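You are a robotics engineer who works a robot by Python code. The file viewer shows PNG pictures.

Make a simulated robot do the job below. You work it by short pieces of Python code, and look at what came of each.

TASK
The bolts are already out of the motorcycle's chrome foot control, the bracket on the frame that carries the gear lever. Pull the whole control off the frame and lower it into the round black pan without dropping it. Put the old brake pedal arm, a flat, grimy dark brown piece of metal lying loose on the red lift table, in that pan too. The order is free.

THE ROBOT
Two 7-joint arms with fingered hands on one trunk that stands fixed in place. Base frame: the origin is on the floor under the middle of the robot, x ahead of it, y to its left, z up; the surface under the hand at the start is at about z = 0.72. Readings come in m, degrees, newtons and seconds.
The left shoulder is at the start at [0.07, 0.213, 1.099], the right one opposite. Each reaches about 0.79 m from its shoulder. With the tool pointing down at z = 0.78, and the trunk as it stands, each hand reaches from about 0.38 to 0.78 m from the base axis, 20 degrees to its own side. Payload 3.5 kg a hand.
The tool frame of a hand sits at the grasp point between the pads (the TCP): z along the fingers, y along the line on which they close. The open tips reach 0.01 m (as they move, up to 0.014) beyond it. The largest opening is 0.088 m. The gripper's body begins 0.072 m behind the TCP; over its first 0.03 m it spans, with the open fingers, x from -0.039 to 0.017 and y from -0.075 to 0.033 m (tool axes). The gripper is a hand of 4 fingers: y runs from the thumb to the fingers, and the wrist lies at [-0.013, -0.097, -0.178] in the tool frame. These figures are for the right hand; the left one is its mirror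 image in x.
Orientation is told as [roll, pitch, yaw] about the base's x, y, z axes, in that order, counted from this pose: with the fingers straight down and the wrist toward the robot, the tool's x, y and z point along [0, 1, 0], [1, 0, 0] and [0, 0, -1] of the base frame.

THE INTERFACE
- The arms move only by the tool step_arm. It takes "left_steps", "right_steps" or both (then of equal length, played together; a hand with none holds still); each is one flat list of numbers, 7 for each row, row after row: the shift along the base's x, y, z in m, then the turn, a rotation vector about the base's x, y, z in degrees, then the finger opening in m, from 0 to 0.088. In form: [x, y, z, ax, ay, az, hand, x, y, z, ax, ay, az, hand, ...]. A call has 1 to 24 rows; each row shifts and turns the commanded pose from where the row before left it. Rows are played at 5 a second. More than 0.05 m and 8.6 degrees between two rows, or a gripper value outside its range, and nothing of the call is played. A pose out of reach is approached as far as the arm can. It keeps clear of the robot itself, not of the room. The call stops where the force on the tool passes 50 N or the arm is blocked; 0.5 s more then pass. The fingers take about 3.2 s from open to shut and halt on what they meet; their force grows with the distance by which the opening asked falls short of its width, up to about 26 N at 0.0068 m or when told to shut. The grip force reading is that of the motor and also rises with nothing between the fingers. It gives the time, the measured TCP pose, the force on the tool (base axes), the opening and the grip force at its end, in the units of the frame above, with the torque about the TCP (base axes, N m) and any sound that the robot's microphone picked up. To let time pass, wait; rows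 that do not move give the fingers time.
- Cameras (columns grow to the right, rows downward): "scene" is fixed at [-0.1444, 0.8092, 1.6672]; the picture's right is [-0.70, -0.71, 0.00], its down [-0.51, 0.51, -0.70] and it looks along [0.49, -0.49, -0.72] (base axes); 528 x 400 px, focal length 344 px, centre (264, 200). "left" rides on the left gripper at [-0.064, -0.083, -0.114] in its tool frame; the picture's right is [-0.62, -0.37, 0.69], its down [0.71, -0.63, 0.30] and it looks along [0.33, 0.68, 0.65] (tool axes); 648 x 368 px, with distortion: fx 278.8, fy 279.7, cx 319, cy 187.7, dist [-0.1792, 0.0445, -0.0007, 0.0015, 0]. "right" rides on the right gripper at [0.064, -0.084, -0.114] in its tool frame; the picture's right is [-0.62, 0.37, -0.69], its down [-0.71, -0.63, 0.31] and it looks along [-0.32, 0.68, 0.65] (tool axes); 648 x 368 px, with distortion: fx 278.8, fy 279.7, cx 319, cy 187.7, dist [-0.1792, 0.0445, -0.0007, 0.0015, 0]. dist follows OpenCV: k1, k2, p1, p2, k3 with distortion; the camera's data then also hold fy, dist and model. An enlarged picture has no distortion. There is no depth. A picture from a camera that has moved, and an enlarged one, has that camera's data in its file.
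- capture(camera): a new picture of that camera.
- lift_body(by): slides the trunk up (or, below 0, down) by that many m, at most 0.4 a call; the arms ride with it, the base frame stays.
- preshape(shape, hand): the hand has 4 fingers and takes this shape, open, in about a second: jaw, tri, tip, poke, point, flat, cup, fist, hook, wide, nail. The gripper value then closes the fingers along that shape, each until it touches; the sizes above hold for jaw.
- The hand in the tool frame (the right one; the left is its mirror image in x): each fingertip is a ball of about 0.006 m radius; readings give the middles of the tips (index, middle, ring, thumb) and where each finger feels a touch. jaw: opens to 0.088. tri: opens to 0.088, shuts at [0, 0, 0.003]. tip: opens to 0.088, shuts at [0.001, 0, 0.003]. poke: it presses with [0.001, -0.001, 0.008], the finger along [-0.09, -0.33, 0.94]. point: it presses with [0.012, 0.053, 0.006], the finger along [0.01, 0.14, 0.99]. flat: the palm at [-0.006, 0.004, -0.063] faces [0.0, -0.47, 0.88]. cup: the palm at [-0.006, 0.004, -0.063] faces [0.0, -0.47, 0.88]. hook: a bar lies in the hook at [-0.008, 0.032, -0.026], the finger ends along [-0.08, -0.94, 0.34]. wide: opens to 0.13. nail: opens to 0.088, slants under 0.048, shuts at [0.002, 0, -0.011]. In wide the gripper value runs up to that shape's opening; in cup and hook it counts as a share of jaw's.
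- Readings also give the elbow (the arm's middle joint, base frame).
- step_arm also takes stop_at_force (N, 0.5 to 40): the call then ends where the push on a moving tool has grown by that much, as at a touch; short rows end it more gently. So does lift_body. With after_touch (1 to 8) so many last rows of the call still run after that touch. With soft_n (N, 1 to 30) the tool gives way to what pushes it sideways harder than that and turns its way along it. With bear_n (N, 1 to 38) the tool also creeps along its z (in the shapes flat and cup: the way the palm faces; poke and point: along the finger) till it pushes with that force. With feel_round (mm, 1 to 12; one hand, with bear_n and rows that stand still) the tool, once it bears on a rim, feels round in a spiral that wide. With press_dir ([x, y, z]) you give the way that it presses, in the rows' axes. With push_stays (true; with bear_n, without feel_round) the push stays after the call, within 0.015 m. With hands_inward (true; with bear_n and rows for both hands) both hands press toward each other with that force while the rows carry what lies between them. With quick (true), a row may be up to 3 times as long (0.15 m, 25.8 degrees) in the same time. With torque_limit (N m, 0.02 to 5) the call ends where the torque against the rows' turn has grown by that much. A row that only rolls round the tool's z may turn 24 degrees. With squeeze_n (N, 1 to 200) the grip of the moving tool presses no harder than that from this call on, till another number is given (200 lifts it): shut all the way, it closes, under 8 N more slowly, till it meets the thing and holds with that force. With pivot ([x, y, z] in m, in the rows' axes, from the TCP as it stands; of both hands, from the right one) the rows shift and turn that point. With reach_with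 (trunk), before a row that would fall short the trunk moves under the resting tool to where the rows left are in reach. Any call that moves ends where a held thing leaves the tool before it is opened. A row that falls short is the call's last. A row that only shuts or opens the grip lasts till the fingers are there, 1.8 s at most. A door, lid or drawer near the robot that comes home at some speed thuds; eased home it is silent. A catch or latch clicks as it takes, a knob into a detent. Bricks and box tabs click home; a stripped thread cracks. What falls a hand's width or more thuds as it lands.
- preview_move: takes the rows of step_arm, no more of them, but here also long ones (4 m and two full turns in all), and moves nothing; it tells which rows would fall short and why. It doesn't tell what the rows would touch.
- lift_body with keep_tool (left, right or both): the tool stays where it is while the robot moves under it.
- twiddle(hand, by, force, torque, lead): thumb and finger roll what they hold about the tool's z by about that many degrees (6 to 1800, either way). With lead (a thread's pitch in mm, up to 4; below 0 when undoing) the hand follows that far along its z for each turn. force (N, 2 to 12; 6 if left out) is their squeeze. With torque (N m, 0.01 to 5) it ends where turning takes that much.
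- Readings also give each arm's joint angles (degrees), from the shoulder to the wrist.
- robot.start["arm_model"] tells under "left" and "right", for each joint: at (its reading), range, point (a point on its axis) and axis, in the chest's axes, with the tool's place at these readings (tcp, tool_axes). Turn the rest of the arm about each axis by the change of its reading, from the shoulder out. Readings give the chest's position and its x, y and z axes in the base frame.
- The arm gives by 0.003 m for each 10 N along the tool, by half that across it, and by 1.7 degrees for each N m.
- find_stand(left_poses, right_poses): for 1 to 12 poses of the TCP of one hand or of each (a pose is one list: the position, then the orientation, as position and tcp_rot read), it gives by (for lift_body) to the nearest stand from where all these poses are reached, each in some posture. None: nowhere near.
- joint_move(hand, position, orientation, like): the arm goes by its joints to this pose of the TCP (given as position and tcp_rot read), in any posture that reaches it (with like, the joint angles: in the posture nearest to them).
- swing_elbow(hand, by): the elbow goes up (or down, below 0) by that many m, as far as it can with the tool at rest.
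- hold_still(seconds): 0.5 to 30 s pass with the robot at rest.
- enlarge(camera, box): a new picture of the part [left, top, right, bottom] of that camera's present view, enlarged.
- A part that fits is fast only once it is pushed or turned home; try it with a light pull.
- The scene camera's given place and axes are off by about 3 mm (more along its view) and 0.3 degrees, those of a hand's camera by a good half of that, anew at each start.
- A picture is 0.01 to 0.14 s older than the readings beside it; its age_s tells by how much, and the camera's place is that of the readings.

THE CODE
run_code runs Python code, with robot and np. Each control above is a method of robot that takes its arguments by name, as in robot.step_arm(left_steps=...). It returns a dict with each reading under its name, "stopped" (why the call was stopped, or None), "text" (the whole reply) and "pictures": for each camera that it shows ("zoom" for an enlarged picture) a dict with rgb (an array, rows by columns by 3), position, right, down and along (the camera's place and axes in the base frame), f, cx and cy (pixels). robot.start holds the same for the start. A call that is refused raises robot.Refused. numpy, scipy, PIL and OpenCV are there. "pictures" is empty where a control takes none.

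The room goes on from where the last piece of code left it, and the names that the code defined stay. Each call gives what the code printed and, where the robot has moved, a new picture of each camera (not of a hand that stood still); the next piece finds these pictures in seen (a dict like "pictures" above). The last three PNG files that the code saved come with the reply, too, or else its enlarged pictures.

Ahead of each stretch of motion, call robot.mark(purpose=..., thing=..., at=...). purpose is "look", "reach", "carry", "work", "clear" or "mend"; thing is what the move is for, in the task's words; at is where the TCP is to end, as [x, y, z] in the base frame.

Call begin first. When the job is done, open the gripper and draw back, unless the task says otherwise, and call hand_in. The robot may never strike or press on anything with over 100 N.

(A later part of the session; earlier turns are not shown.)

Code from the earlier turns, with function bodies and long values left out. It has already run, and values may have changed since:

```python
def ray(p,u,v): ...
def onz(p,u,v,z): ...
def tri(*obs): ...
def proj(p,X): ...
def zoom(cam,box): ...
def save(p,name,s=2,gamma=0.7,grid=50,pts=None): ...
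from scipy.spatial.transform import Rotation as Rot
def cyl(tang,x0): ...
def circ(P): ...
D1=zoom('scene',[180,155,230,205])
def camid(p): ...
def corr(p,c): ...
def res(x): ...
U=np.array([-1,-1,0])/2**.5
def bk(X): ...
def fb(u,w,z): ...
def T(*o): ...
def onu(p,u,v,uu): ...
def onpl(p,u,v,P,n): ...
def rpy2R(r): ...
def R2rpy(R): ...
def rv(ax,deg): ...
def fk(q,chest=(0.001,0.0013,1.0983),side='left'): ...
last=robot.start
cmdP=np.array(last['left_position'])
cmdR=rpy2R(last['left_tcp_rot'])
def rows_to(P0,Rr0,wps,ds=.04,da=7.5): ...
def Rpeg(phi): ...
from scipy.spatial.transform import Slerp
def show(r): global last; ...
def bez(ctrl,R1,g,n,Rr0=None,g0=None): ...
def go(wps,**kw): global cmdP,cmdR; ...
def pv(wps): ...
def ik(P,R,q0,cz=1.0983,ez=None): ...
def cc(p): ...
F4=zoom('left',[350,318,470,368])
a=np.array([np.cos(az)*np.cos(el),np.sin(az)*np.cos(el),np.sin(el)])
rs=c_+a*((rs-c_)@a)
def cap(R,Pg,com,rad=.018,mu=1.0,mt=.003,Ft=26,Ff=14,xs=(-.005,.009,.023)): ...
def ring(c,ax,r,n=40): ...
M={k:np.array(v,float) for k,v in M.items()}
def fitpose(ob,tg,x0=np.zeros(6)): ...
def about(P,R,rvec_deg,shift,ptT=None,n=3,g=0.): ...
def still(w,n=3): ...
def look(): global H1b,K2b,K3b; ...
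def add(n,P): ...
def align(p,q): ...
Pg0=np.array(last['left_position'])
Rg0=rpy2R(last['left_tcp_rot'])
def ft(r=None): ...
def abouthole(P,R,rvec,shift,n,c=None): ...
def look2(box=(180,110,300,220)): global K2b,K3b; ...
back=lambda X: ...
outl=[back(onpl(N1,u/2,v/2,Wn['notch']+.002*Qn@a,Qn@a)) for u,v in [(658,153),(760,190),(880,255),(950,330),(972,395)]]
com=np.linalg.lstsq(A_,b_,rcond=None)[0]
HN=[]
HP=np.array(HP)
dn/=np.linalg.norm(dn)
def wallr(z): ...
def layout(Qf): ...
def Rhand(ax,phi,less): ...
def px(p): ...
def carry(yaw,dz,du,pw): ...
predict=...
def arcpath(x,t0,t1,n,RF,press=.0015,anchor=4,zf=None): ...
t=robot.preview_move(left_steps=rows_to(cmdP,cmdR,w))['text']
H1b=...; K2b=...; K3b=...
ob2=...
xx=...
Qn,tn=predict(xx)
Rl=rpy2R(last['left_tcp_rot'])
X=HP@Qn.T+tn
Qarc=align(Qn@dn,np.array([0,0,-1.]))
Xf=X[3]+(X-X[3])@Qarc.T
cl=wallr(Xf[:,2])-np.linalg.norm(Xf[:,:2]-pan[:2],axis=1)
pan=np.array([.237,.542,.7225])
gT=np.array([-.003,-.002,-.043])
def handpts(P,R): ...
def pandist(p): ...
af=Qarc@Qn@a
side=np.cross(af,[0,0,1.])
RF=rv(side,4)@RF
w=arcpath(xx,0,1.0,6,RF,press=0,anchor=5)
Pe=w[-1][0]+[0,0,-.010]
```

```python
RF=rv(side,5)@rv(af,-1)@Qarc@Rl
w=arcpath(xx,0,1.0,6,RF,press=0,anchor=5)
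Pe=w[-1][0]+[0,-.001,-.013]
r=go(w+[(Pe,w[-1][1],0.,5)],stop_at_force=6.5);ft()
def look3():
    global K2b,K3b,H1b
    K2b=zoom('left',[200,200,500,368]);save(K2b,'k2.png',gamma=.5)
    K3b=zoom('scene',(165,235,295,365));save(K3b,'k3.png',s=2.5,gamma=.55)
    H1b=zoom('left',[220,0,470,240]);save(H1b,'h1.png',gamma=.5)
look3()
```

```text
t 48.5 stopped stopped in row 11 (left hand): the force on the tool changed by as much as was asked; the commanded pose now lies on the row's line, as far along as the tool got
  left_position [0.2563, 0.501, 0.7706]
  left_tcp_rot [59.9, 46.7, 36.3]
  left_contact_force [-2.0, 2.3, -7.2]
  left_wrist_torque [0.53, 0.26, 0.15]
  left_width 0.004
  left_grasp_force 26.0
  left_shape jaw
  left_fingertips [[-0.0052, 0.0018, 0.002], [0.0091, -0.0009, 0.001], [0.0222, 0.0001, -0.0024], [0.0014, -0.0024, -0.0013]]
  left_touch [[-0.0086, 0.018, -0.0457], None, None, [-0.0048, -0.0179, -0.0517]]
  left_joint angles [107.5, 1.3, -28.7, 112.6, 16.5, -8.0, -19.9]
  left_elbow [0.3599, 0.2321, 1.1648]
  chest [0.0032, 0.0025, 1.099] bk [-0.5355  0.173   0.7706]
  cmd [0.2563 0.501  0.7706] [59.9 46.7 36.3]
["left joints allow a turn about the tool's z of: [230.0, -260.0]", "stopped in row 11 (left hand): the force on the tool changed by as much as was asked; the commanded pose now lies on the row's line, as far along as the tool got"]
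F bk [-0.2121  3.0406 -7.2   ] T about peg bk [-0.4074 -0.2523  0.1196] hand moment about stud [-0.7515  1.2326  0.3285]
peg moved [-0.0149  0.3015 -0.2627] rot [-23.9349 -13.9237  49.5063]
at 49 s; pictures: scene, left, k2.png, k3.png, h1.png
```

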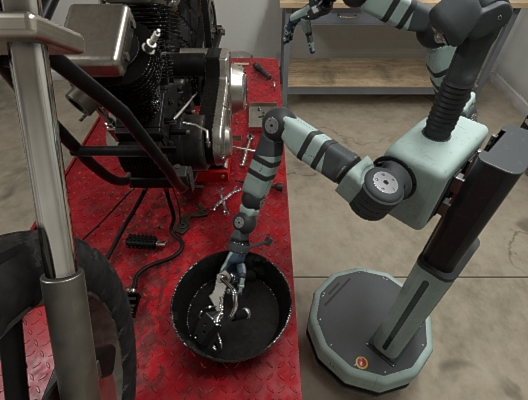

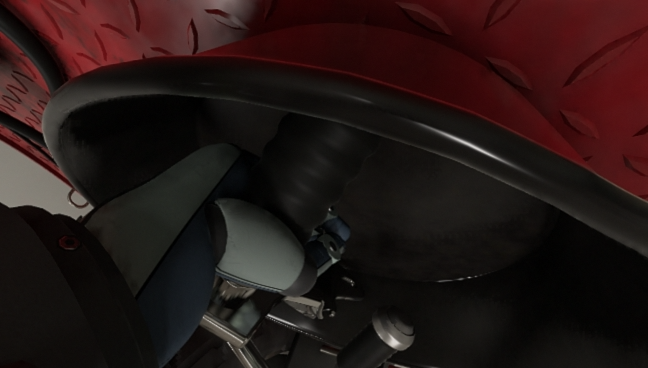

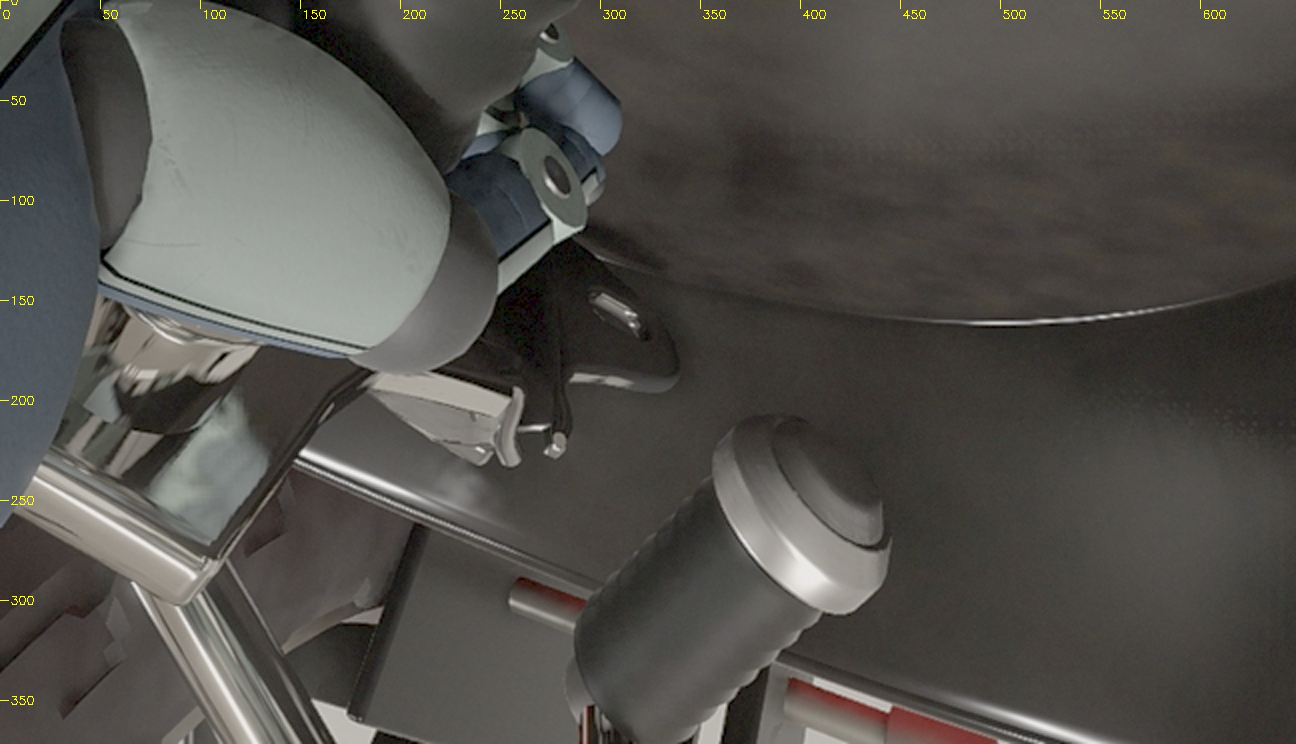

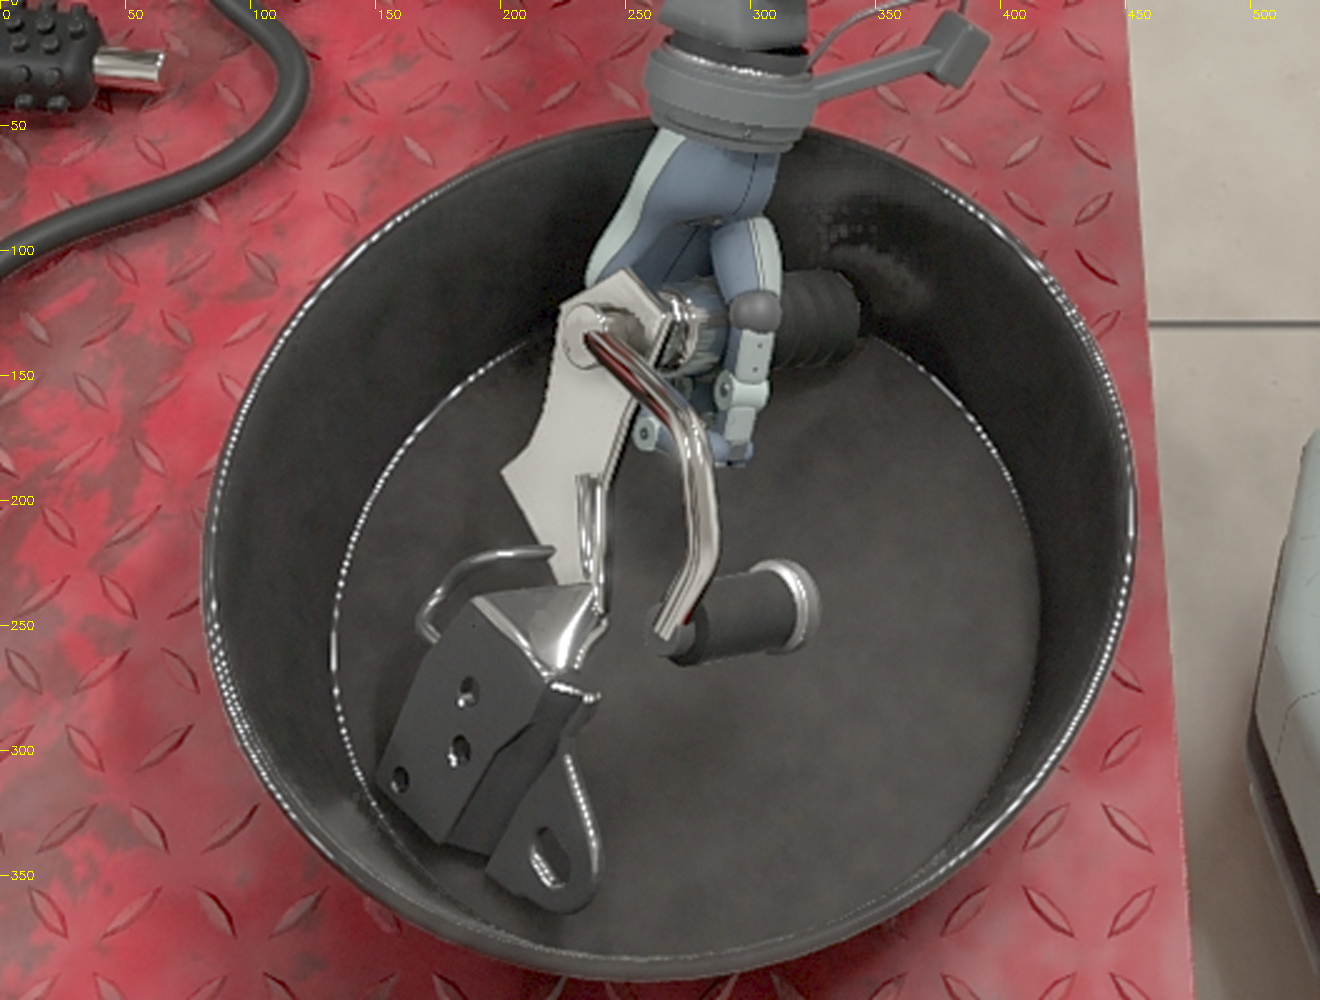

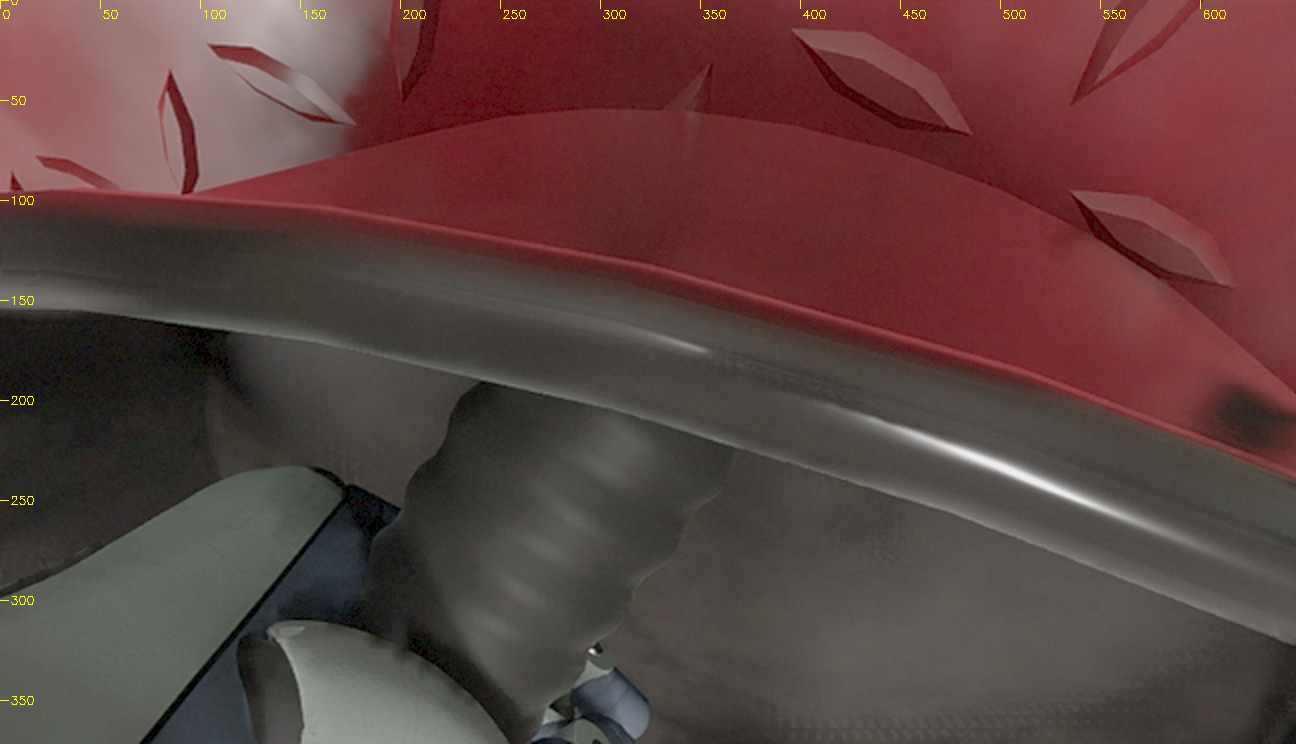

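```python
ob2=[('top',K2b,195/2,578/2),('scap',K2b,820/2,492/2),('h1i',K3b,468/2.5,692/2.5),('h2i',K3b,458/2.5,751/2.5),('hsi',K3b,400/2.5,779/2.5),
('loop',K3b,455/2.5,572/2.5),('bend',K3b,688/2.5,425/2.5),('sbase',K3b,665/2.5,632/2.5)]
xx,Wn=fitpose(ob2,[(K3b,815/2.5,270/2.5),(K3b,810/2.5,366/2.5),(H1b,455/2,405/2),(H1b,372/2,545/2),(H1b,735/2,470/2),(H1b,632/2,605/2)],x0=xx)
Qn,tn=predict(xx);Pl=np.array(last['left_position']);Rl=rpy2R(last['left_tcp_rot'])
X=HP@Qn.T+tn
fl=circ(np.array([onz(cc(K3b),u/2.5,v/2.5,.7225) for u,v in [(430,417),(355,535),(333,660),(378,820),(935,378),(1005,465),(1040,620),(525,341)]]));print(fl)
print(circ(np.array([onz(cc(K3b),u/2.5,v/2.5,.80) for u,v in [(385,228),(240,400),(215,620),(280,800),(970,850),(1100,670),(1131,500),(1080,310),(970,202)]])))
for i in list(range(8))+[12,13,14,20,24]: print(HN[i],X[i],np.linalg.norm(X[i,:2]-fl[0]).round(4))
Qarc=align(Qn@dn,np.array([0,0,-1.]));print('left to turn',np.degrees(Rot.from_matrix(Qarc).as_rotvec()),'axis',Qn@a,'com',Qn@com+tn)
cl=wallr(X[:,2])-np.linalg.norm(X[:,:2]-fl[0],axis=1);print('wall',cl.min(),HN[cl.argmin()])
print([round(float(pandist(p)-r),3) for p,r in handpts(Pl,Rl)])
for z in (.72,.7225,.726): print(z,[np.linalg.norm(onz(cc(K2b),u/2,v/2,z)[:2]-fl[0]).round(3) for u,v in [(620,262),(1000,323),(1200,301)]])
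```

```text
shift [ 0.0072 -0.0037 -0.0166] rot [-29.3446  -0.8344  -3.5667] rms 1.183948897180872
(array([0.2385, 0.5423]), np.float64(0.13263789123846653), np.float64(0.000507739187677758))
(array([0.2418, 0.5402]), np.float64(0.16330904556254153), np.float64(0.0012433909955490217))
mcorner [0.2648 0.6609 0.7279] 0.1215
mcorner [0.2656 0.6647 0.731 ] 0.1254
mfront [0.2282 0.6622 0.736 ] 0.1204
tip [0.211  0.6524 0.7293] 0.1135
tip [0.1967 0.6527 0.7327] 0.1181
tip [0.1805 0.6503 0.74  ] 0.1226
tip [0.1723 0.6442 0.7497] 0.1215
tip [0.1711 0.6374 0.7584] 0.1166
pend [0.2738 0.4323 0.7249] 0.1155
pend [0.2784 0.432  0.724 ] 0.1172
pend [0.283 0.431 0.724] 0.1198
pend [0.2952 0.4154 0.74  ] 0.1389
pend [0.2824 0.4092 0.7511] 0.1402
left to turn [-0.8879 -1.6099  0.    ] axis [-0.1642 -0.7665 -0.6209] com [0.2611 0.536  0.7726]
wall -0.0015398285700859438 pend
[0.016, 0.064, 0.015, 0.03, 0.043, 0.02, 0.037, 0.015, 0.064, 0.064]
0.72 [np.float64(0.146), np.float64(0.143), np.float64(0.14)]
0.7225 [np.float64(0.139), np.float64(0.137), np.float64(0.136)]
0.726 [np.float64(0.129), np.float64(0.13), np.float64(0.13)]
at 49 s; pictures: none, as the robot has not moved
```

```python
robot.mark(purpose='clear',thing='chrome foot control',at=[0.30,0.42,0.88])
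r=go([(cmdP+[0,0,-.001],cmdR,.012,1),(cmdP+[0,0,-.002],cmdR,.058,1),(cmdP+[0,0,-.002],cmdR,.058,2)]);look3()
```

```text
t 50.4 stopped None
  left_position [0.2576, 0.5, 0.7671]
  left_tcp_rot [57.5, 47.6, 34.0]
  left_contact_force [0.0, -0.3, -0.2]
  left_mean force [-0.4, 0.63, 0.64]
  left_wrist_torque [-0.04, -0.01, -0.01]
  left_width 0.0562
  left_grasp_force 0.1
  left_shape jaw
  left_fingertips [[-0.0052, 0.035, 0.0029], [0.009, 0.0352, 0.0029], [0.0234, 0.0351, 0.0002], [0.0003, -0.0364, 0.002]]
  left_joint angles [107.8, 2.3, -28.9, 112.2, 15.1, -7.5, -21.5]
  left_elbow [0.3592, 0.2415, 1.1675]
  chest [0.0031, 0.0019, 1.0987] bk [-0.5357  0.1714  0.7671]
  cmd [0.2563 0.501  0.7686] [59.9 46.7 36.3]
["left joints allow a turn about the tool's z of: [230.0, -260.0]"]
at 50 s; pictures: scene, left, k2.png, k3.png, h1.png
```

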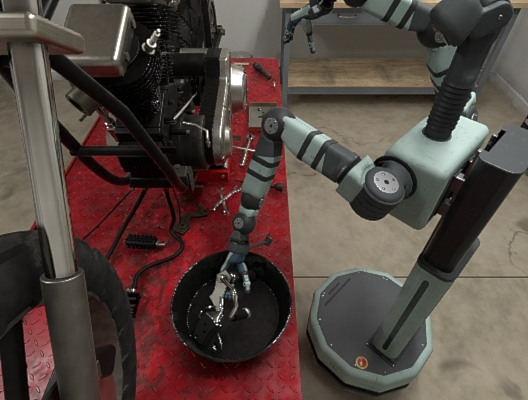

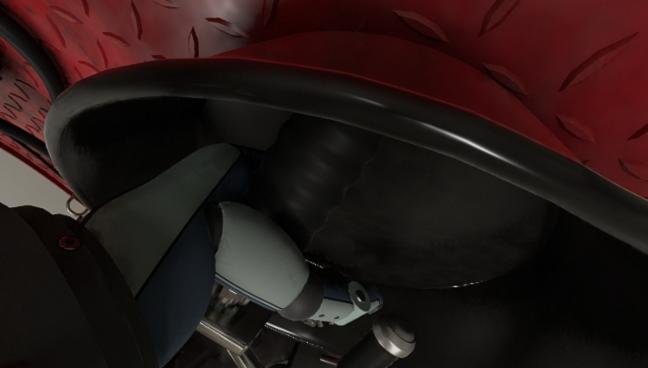

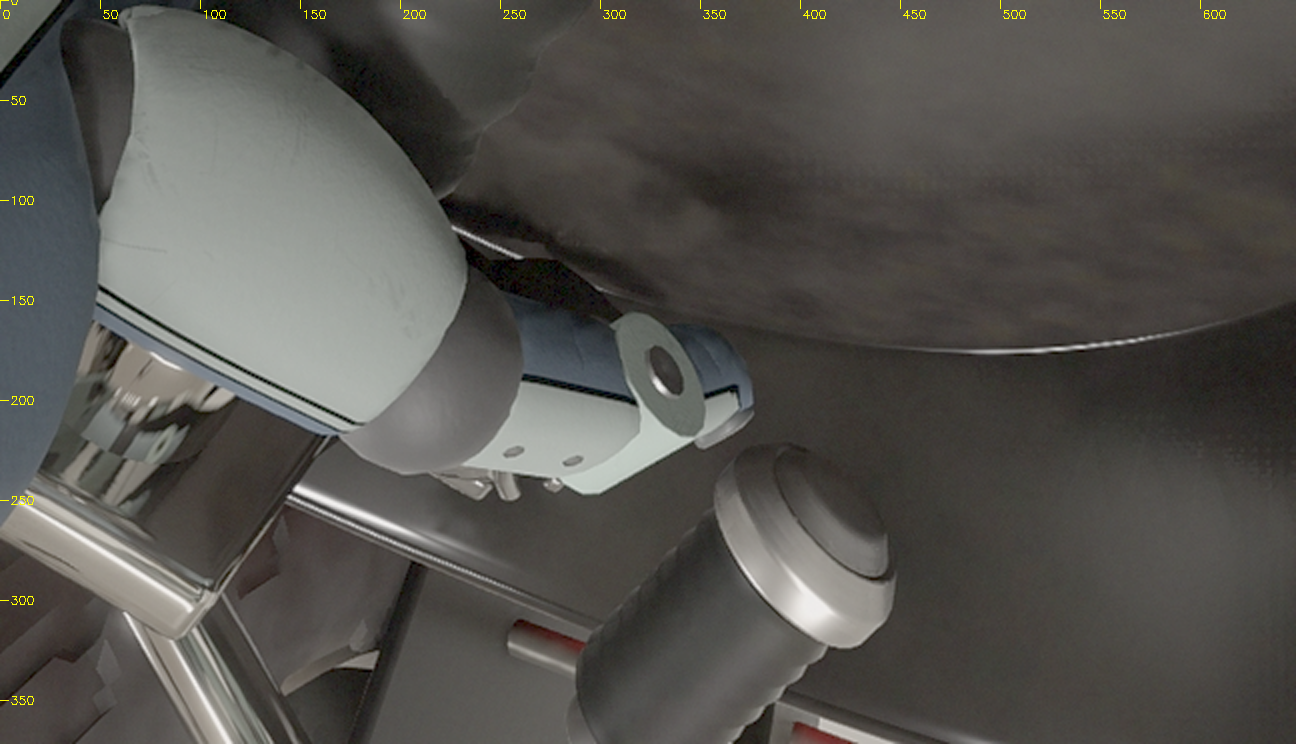

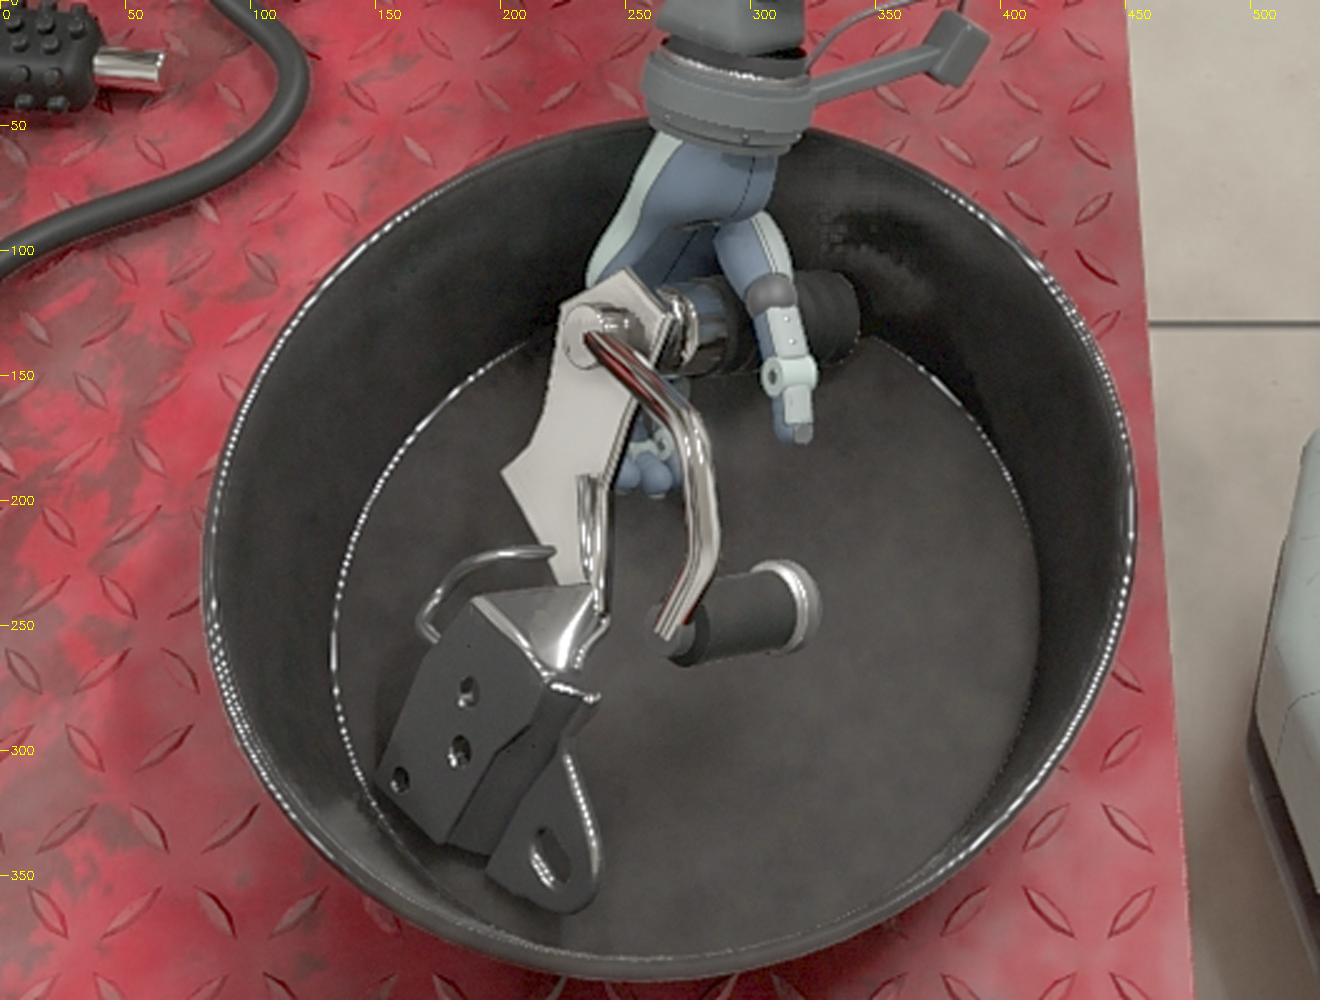

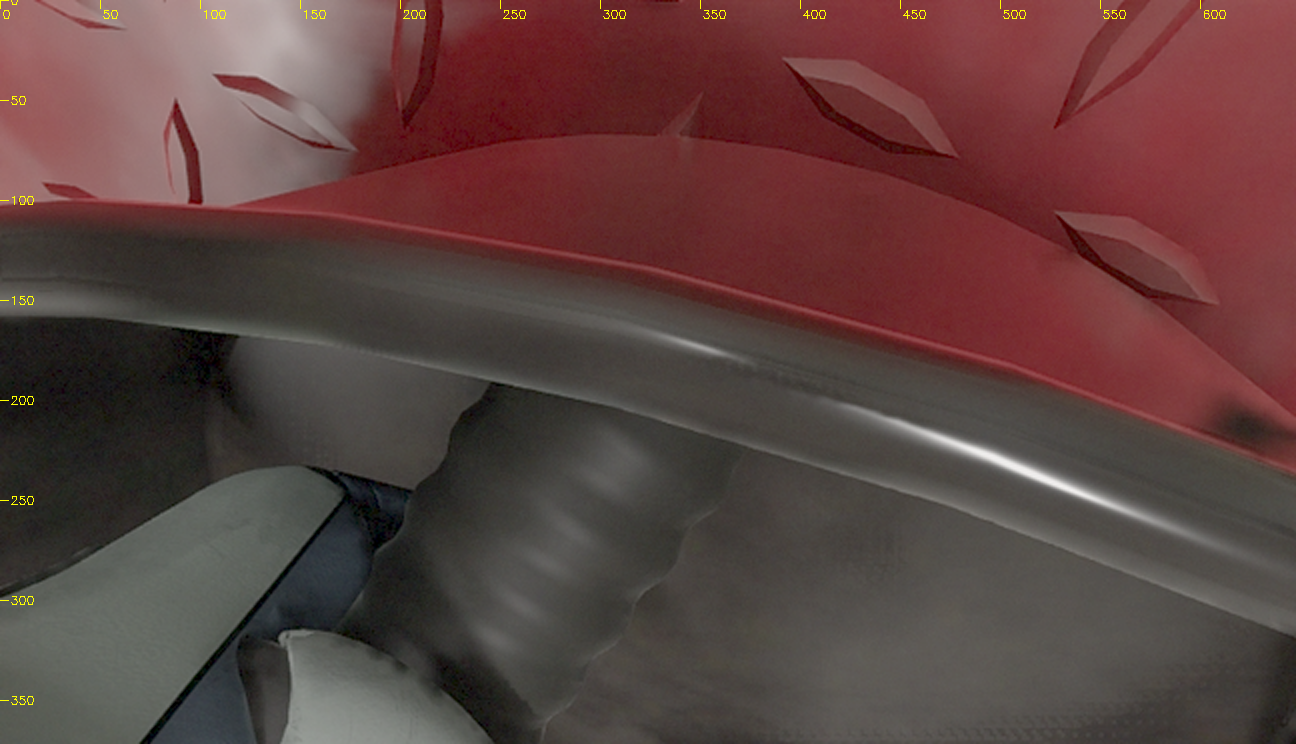

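```python
Qc,tc=Qn.copy(),tn.copy()
for z in (.88,.90,.92,.94,.96):
    print(z,bk(onz(cc(F4),475/2,5/2,z)),bk(onz(cc(F4),688/2,565/2,z)),bk(onz(cc(D1),520/2.5,320/2.5,z)),bk(onz(cc(D1),447/2.5,538/2.5,z)))
print('mount bottom',bk(onu(cc(D1),405/2.5,727/2.5,-.68)),'tube bottom',bk(onu(cc(D1),200/2.5,755/2.5,-.715)))
G1=zoom('scene',[140,130,260,230]);save(G1,'g1.png',s=2.5,gamma=.5)
G2_=zoom('right',[0,30,200,190]);save(G2_,'g2.png',gamma=.5)
def seg(p,q,r,n=6): return [(np.array(p,float)*(1-t)+np.array(q,float)*t,r) for t in np.linspace(0,1,n)]
def handmodel(g):
    y=g/2+.006;S=[]
    for x in (-.006,.010,.025):
        pip=(x,.025+.23*g,-.03);S+=seg((x,.027,-.058),pip,.008,4)+seg(pip,(x*.93,y,.003),.007,5)
    ball=(0,-.028-.12*g,-.041);ip=(0,-.019-.34*g,-.016)
    S+=seg((0,-.017,-.073),ball,.011,4)+seg(ball,ip,.007,4)+seg(ip,(0,-y,.003),.007,3)
    for x in (-.004,.011,.027): S+=seg((x,.02,-.069),(x,-.035,-.10),.012,5)
    e=np.array([0,.604,.797]);wr=np.array([.013,-.097,-.178])
    for s_ in (.07,.085): S+=[(p,.008) for p in ring(wr+e*s_,e,.03,10)]
    S+=[(wr,.045),(np.array([-.066,-.089,-.12]),.017)]+seg((-.064,-.085,-.118),(-.015,-.06,-.125),.007,4)
    return np.array([s[0] for s in S]),np.array([s[1] for s in S])
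CS=seg(rs+.015*a,rs+.07*a,.0185,10)+seg(rs-.05*a,rs+.01*a,.0155,10)+[(p,.004) for p in ring(rs+.003*a,a,.0145,16)]+[(p,.004) for p in ring(rs-.043*a,a,.022,20)]+seg(M['top'],M['edge1'],.004)+seg(M['edge1'],M['edge2'],.004)+seg(rs-.056*a,M['bend'],.007,12)+seg(M['bend'],M['sbase'],.007,10)+seg(M['sbase']+.015*a,M['scap']-.01*a,.015,8)
CS+=seg(M['edge2'],fb(-.622,-.075,1.01),.004,8)+seg(fb(-.585,-.158,1.025),fb(-.597,-.16,1.0),.004)+seg(fb(-.597,-.16,1.0),fb(-.628,-.085,.995),.004,10)+seg(fb(-.585,-.14,1.035),fb(-.62,-.09,1.005),.004,10)+[(o_,.005) for o_ in outl]+seg(outl[-1],M['notch'],.005)+seg(M['mcorner'],M['mf'],.005)
CP=np.array([Qc@s[0]+tc for s in CS]);CR=np.array([s[1] for s in CS])
pan=np.array([.239,.541,.7235])
def clear(P,R,g):
    hp,hr=handmodel(g);X=P+hp@R.T
    D=np.linalg.norm(X[:,None]-CP[None],axis=2)-hr[:,None]-CR[None]
    i,j=np.unravel_index(D.argmin(),D.shape)
    return round(float(D.min()),4),int(i),int(j),round(float(min(pandist(p)-r for p,r in zip(X,hr))),4)
Pl=np.array(last['left_position']);Rl=rpy2R(last['left_tcp_rot']);cmdP=Pl.copy();cmdR=Rl.copy()
rsW=Qc@rs+tc;aW=Qc@a
print('peg in tool',Rl.T@(rsW-Pl),Rl.T@aW,clear(Pl,Rl,.058))
```

```text
0.88 [-0.7052 -0.1709  0.88  ] [-0.7452 -0.1058  0.88  ] [-0.6932 -0.2281  0.88  ] [-0.6981 -0.1727  0.88  ]
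0.9 [-0.6862 -0.1653  0.9   ] [-0.7237 -0.1043  0.9   ] [-0.6875 -0.2052  0.9   ] [-0.6922 -0.1512  0.9   ]
0.92 [-0.6673 -0.1597  0.92  ] [-0.7022 -0.1029  0.92  ] [-0.6818 -0.1822  0.92  ] [-0.6864 -0.1297  0.92  ]
0.94 [-0.6483 -0.1542  0.94  ] [-0.6807 -0.1014  0.94  ] [-0.6761 -0.1593  0.94  ] [-0.6806 -0.1082  0.94  ]
0.96 [-0.6293 -0.1486  0.96  ] [-0.6593 -0.0999  0.96  ] [-0.6703 -0.1364  0.96  ] [-0.6747 -0.0867  0.96  ]
mount bottom [-0.68   -0.0629  0.9435] tube bottom [-0.715  -0.073   0.9275]
peg in tool [ 0.0097 -0.0035 -0.0429] [-0.9969  0.0777 -0.0095] (-0.0011, 29, 32, 0.0075)
at 50 s; pictures: g1.png, g2.png
```

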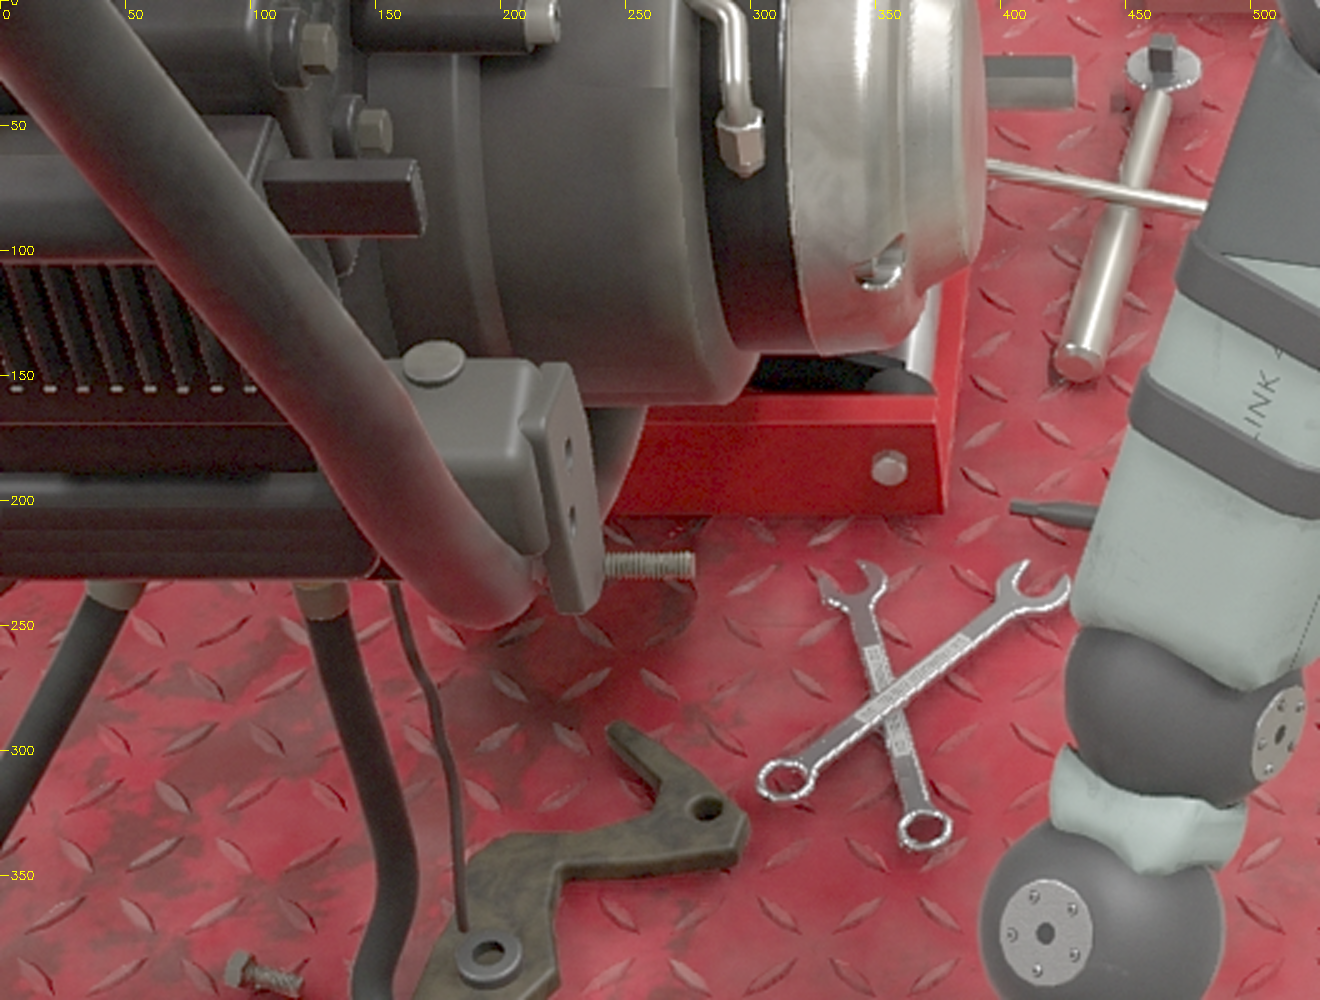

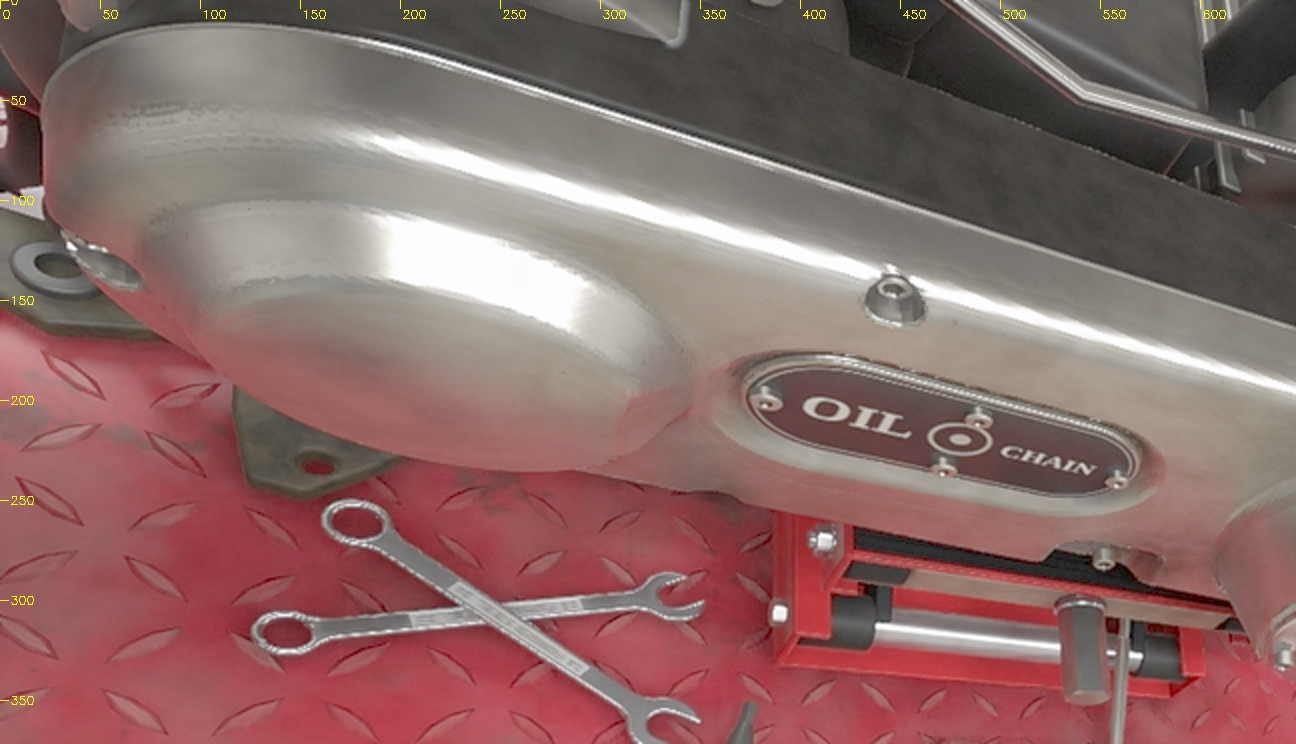

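```python
def wd(rho,d,sh,up=0):
    Q=rv(aW,rho);R=Q@Rl;P=rsW+Q@(Pl-rsW)-R[:,2]*d+aW*sh-R[:,1]*min(d,.003)
    return P+[0,0,up],R
wout=[]
for rho,d,sh in [(4,.003,0),(10,.007,0),(17,.012,0),(24,.019,0),(31,.028,0),(38,.04,0),(44,.056,0),(49,.076,0),(52,.098,-.004)]:
    P,R=wd(rho,d,sh);print(rho,d,P,clear(P,R,.058));wout.append((P,R,.058,1))
print(R2rpy(R))
def Rlean(azy,th):
    y=np.array([np.cos(np.radians(azy)),np.sin(np.radians(azy)),0]);z=np.array([0,0,-1.]);x=np.cross(y,z)
    return np.c_[x,y,z]@rv([0,1,0],th)
Rp=Rlean(-40,40);Gp=np.array([.629,.397,.729]);print(R2rpy(Rp),bk(Gp+Rp@[.013,-.097,-.178]),bk(Gp+Rp@[-.066,-.089,-.12]))
BS=seg(fb(-.68,-.083,.946),fb(-.652,-.083,.946),.005)+seg(fb(-.71,-.075,.945),fb(-.705,-.12,.915),.018)+seg(fb(-.705,-.12,.915),fb(-.705,-.3,.89),.018,16)+seg(fb(-.72,-.085,.96),fb(-.9,-.085,.96),.025,10)+seg(fb(-.687,-.06,.95),fb(-.687,-.095,.938),.008)
for uu in np.arange(-.74,-.585,.015): BS+=[(p,.012) for p in ring(fb(uu,-.23,.99),U,.075,40)]
BS+=seg(fb(-.715,-.07,.95),fb(-.76,.05,1.25),.018,20)
BP=np.array([s[0] for s in BS]);BR=np.array([s[1] for s in BS])
def bclear(P,R,g):
    hp,hr=handmodel(g);X=P+hp@R.T
    D=np.linalg.norm(X[:,None]-BP[None],axis=2)-hr[:,None]-BR[None];i,j=np.unravel_index(D.argmin(),D.shape)
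    return round(float(D.min()),4),int(i),bk(BP[j]).round(3)
for th in (30,35,40,45):
    R_=Rlean(-40,th);print(th,bclear(Gp,R_,.04),bclear(Gp+[0,0,.015],R_,.04)[0],bclear(Gp+fb(.05,0,.035),R_,.04)[0])
Ppre=Gp+fb(.055,.005,.04)
wgo=bez([wout[-1][0],wout[-1][0]+[.05,-.04,.05],Ppre+fb(.11,.03,.03),Ppre],Rp,.058,14,Rr0=wout[-1][1])
for P,R,g,n in wgo: print(P,clear(P,R,g),bclear(P,R,g)[0])
pv(wout+wgo+[(Gp,Rp,.04,1)])
q,e,pp=ik(Gp,Rp,np.array(last['left_joint angles']));print(q.round(),e,[bk(p) for p in pp[3:]])
```

```text
4 0.003 [0.26   0.4986 0.7685] (0.0025, 29, 32, 0.0097)
10 0.007 [0.2655 0.498  0.7677] (0.0042, 29, 32, 0.0103)
17 0.012 [0.2718 0.4965 0.7679] (0.0068, 29, 32, 0.0124)
24 0.019 [0.2783 0.4932 0.7702] (0.01, 30, 33, 0.0167)
31 0.028 [0.2844 0.488  0.7748] (0.0105, 6, 1, 0.0149)
38 0.04 [0.2894 0.4804 0.7827] (0.0094, 8, 0, 0.0154)
44 0.056 [0.2925 0.47   0.7944] (0.0102, 8, 1, 0.0137)
49 0.076 [0.2933 0.4572 0.8098] (0.02, 8, 1, 0.0134)
52 0.098 [0.2931 0.4463 0.8294] (0.0367, 8, 0, 0.0212)
[38.7898 10.6208 -9.3571]
[ 40.   0. -40.] [-0.613  -0.0765  0.8737] [-0.5905 -0.0865  0.7785]
30 (0.0084, 73, array([-0.652, -0.083,  0.946])) -0.0059 0.0165
35 (0.0193, 73, array([-0.652, -0.083,  0.946])) 0.0058 0.0317
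40 (0.0324, 73, array([-0.652, -0.083,  0.946])) 0.0196 0.0447
45 (0.0468, 73, array([-0.652, -0.083,  0.946])) 0.0344 0.049
[0.3    0.4408 0.8351] (0.0406, 37, 32, 0.0182) 0.1806
[0.3106 0.4328 0.8406] (0.0451, 37, 32, 0.0175) 0.1694
[0.3252 0.4223 0.8443] (0.0521, 37, 31, 0.0239) 0.1541
[0.344  0.4096 0.8453] (0.0621, 37, 0, 0.0388) 0.137
[0.3668 0.3955 0.843 ] (0.0762, 37, 1, 0.0331) 0.1202
[0.3929 0.3811 0.8375] (0.0945, 37, 2, 0.0361) 0.1069
[0.4215 0.3677 0.8292] (0.1165, 37, 4, 0.0526) 0.0938
[0.4511 0.3566 0.819 ] (0.1408, 37, 5, 0.0763) 0.0737
[0.4807 0.3489 0.8079] (0.165, 74, 9, 0.0705) 0.0592
[0.5087 0.3452 0.7971] (0.1651, 74, 9, 0.0602) 0.052
[0.5341 0.3455 0.7873] (0.1657, 74, 9, 0.0509) 0.0515
[0.5559 0.3493 0.7792] (0.1667, 74, 9, 0.0432) 0.0441
[0.5736 0.3552 0.7731] (0.1677, 74, 9, 0.0375) 0.0427
[0.5866 0.3616 0.769 ] (0.1687, 74, 9, 0.0336) 0.0441
left hand would fall short: row 9, 10, 11, 12, 13 (row 9: joint 4 at its end (1 is at the shoulder); short by 0.015 m and 2.0 degrees; another posture of the arm reaches the last pose; with reach_with the robot looks for a place from which the rows are in reach)
left fingertips at the last pose, as now bent (base frame): [[0.653, 0.372, 0.723], [0.66, 0.381, 0.733], [0.666, 0.387, 0.744], [0.601, 0.421, 0.728]]
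[ 96.   7. -31.  72. -30.  31. -50.] 4.228788185798705e-06 [array([-0.44  , -0.0708,  1.1039]), array([-0.5923, -0.0601,  0.9407]), array([-0.6128, -0.0767,  0.8734]), array([-0.6437, -0.1072,  0.8397])]
at 50 s; pictures: scene
```

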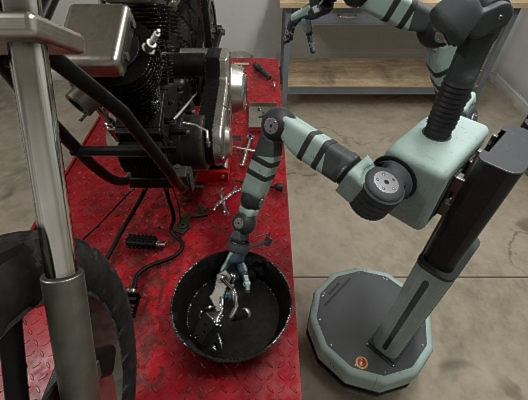

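```python
wout=[]
for rho,d,sh,up in [(5,.004,0,0),(12,.008,0,0),(20,.015,0,0),(28,.025,0,0),(34,.038,0,0),(37,.056,-.002,0),(37,.075,-.008,.005)]:
    P,R=wd(rho,d,sh,up);print(rho,d,P,clear(P,R,.058));wout.append((P,R,.058,1))
Rp=Rlean(-37,45)
Ppre=Gp+fb(.05,.0,.04)
wgo=bez([wout[-1][0],wout[-1][0]+[.055,-.05,.08],Ppre+fb(.10,.03,.03),Ppre],Rp,.058,11,Rr0=wout[-1][1])
for P,R,g,n in wgo: print(P,clear(P,R,g),bclear(P,R,g)[0])
pv(wout+wgo+[(Gp,Rp,.04,1)])
def armclear(q,cz=None):
    ch=np.array(last['chest position']);p,Rr,pp=fk(q,ch)
    S=[(pp[4],.048),(pp[5],.046)]+seg(pp[3],pp[4],.045,8)
    return [round(float((np.linalg.norm(BP-c,axis=1)-BR).min()-r),3) for c,r in S[:2]],round(float(min((np.linalg.norm(BP-c,axis=1)-BR).min()-r for c,r in S[2:])),3)
for ez in (1.12,1.08,1.04):
    q,e,pp=ik(Gp,Rp,np.array(last['left_joint angles']),ez=ez);print(q.round(),round(e,3),bk(pp[3]),bk(pp[4]),armclear(q))
```

```text
5 0.004 [0.2612 0.4984 0.7685] (0.0029, 29, 32, 0.0099)
12 0.008 [0.2671 0.4979 0.7674] (0.0047, 29, 32, 0.0106)
20 0.015 [0.2747 0.4952 0.7687] (0.0084, 30, 33, 0.0142)
28 0.025 [0.2824 0.4897 0.7732] (0.0107, 6, 1, 0.015)
34 0.038 [0.2885 0.4816 0.7814] (0.0096, 7, 1, 0.0129)
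37 0.056 [0.2944 0.4716 0.7952] (0.0101, 8, 0, 0.0117)
37 0.075 [0.301  0.4639 0.8173] (0.0211, 8, 29, 0.0137)
[0.3112 0.4549 0.8293] (0.0334, 37, 32, 0.0148) 0.1606
[0.3277 0.4414 0.8405] (0.0464, 37, 31, 0.0117) 0.1424
[0.3509 0.4241 0.8471] (0.0633, 37, 31, 0.0299) 0.1214
[0.3805 0.4044 0.8471] (0.085, 37, 30, 0.0419) 0.1007
[0.415  0.3846 0.8401] (0.1114, 37, 1, 0.05) 0.0856
[0.4523 0.3673 0.8277] (0.1414, 37, 3, 0.0747) 0.0663
[0.4895 0.3549 0.8125] (0.1728, 37, 5, 0.0728) 0.0506
[0.5242 0.349  0.7972] (0.1793, 74, 9, 0.0588) 0.0472
[0.554  0.3494 0.7842] (0.1782, 74, 9, 0.047) 0.0402
[0.5774 0.3546 0.7748] (0.1773, 74, 9, 0.0385) 0.0398
[0.5936 0.3616 0.769 ] (0.1766, 74, 9, 0.0334) 0.0423
every row is in reach
left fingertips at the last pose, as now bent (base frame): [[0.655, 0.374, 0.723], [0.661, 0.382, 0.733], [0.666, 0.388, 0.745], [0.601, 0.419, 0.728]]
[100.  19.  -8.  76. -16.  31. -72.] 0.0 [-0.467  -0.0231  1.1195] [-0.5776 -0.0585  0.9285] ([0.025, 0.047], 0.028)
[  91.   46.   37.   77.   -4.   26. -113.] 0.0 [-0.4946  0.0888  1.08  ] [-0.5782 -0.0376  0.9157] ([0.037, 0.047], 0.04)
[  76.   54.   66.   77.    2.   25. -131.] 0.0 [-0.4886  0.1266  1.0401] [-0.5769 -0.0312  0.9086] ([0.043, 0.047], 0.046)
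at 50 s; pictures: scene
```

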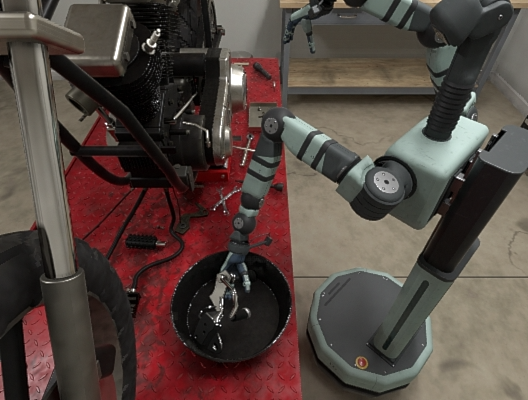

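```python
robot.mark(purpose='clear',thing='chrome foot control',at=[float(v) for v in wout[-1][0]])
r=go(wout)
if not r['stopped'] and np.linalg.norm(r['left_contact_force'])<3:
    wgo=bez([wout[-1][0],wout[-1][0]+[.05,-.05,.095],Ppre+fb(.10,.03,.03),Ppre],Rp,.058,11,Rr0=wout[-1][1])
    t=robot.preview_move(left_steps=rows_to(cmdP,cmdR,wgo))['text'];print(t)
    if t.startswith('every'):
        robot.mark(purpose='reach',thing='old brake pedal arm',at=[float(v) for v in Gp])
        r=go(wgo)
        r=robot.preshape(shape='tip',hand='left');show(r)
        print(armclear(np.array(last['left_joint angles'])))
        J1=zoom('left',[250,100,560,368]);save(J1,'j1.png',gamma=.55)
        J2=zoom('scene',[150,150,290,270]);save(J2,'j2.png',s=2.5,gamma=.6)
```

```text
t 52.3 stopped None
  left_position [0.2999, 0.4632, 0.8185]
  left_tcp_rot [40.3, 22.2, 0.3]
  left_contact_force [-0.1, 0.2, -0.3]
  left_wrist_torque [-0.01, -0.01, -0.02]
  left_width 0.0563
  left_grasp_force 0.0
  left_shape jaw
  left_fingertips [[-0.0052, 0.035, 0.0029], [0.009, 0.0352, 0.0029], [0.0234, 0.0351, 0.0002], [0.0003, -0.0364, 0.002]]
  left_joint angles [128.2, 4.9, -34.0, 138.2, -1.1, 37.4, -40.3]
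  left_elbow [0.3152, 0.2542, 1.2609]
  chest [0.0029, 0.0013, 1.0981] bk [-0.5396  0.1155  0.8185]
  cmd [0.301  0.4639 0.8173] [40.4145 22.2628  0.4514]
["left joints allow a turn about the tool's z of: [180.0, -10.0]"]
every row is in reach
left fingertips at the last pose, as now bent (base frame): [[0.62, 0.338, 0.763], [0.626, 0.347, 0.774], [0.631, 0.353, 0.786], [0.565, 0.384, 0.768]]
t 54.9 stopped None
  left_position [0.5941, 0.3616, 0.7687]
  left_tcp_rot [45.1, -0.1, -37.2]
  left_contact_force [0.2, 0.6, 0.7]
  left_wrist_torque [-0.04, -0.02, -0.02]
  left_width 0.0563
  left_grasp_force 0.1
  left_shape jaw
  left_fingertips [[-0.0052, 0.035, 0.0029], [0.009, 0.0352, 0.0029], [0.0234, 0.0351, 0.0002], [0.0003, -0.0364, 0.002]]
  left_joint angles [108.4, 0.9, -24.4, 96.0, -20.5, 43.0, -55.5]
  left_elbow [0.3577, 0.2298, 1.1657]
  chest [0.0044, 0.0012, 1.0994] bk [-0.6758 -0.1644  0.7687]
  cmd [0.5936 0.3616 0.769 ] [ 45.   0. -37.]
["left joints allow a turn about the tool's z of: [210.0, -230.0]"]
t 55.8 stopped None
  left_position [0.5927, 0.3623, 0.7681]
  left_tcp_rot [45.0, -0.2, -37.0]
  left_contact_force [-0.1, -0.3, -0.4]
  left_wrist_torque [-0.01, -0.01, -0.01]
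  left_width 0.0749
  left_grasp_force 0.0
  left_shape tip
  left_fingertips [[0.001, 0.0485, 0.0019], [0.0083, -0.0026, -0.0372], [0.0211, -0.0054, -0.0427], [-0.0002, -0.0487, -0.0001]]
  left_joint angles [108.4, 0.9, -24.4, 96.1, -20.5, 43.1, -55.5]
  left_elbow [0.3577, 0.2298, 1.1657]
  chest [0.0042, 0.0008, 1.0994] bk [-0.6753 -0.1629  0.7681]
([0.041, 0.047], 0.044)
at 56 s; pictures: scene, left, j1.png, j2.png
```

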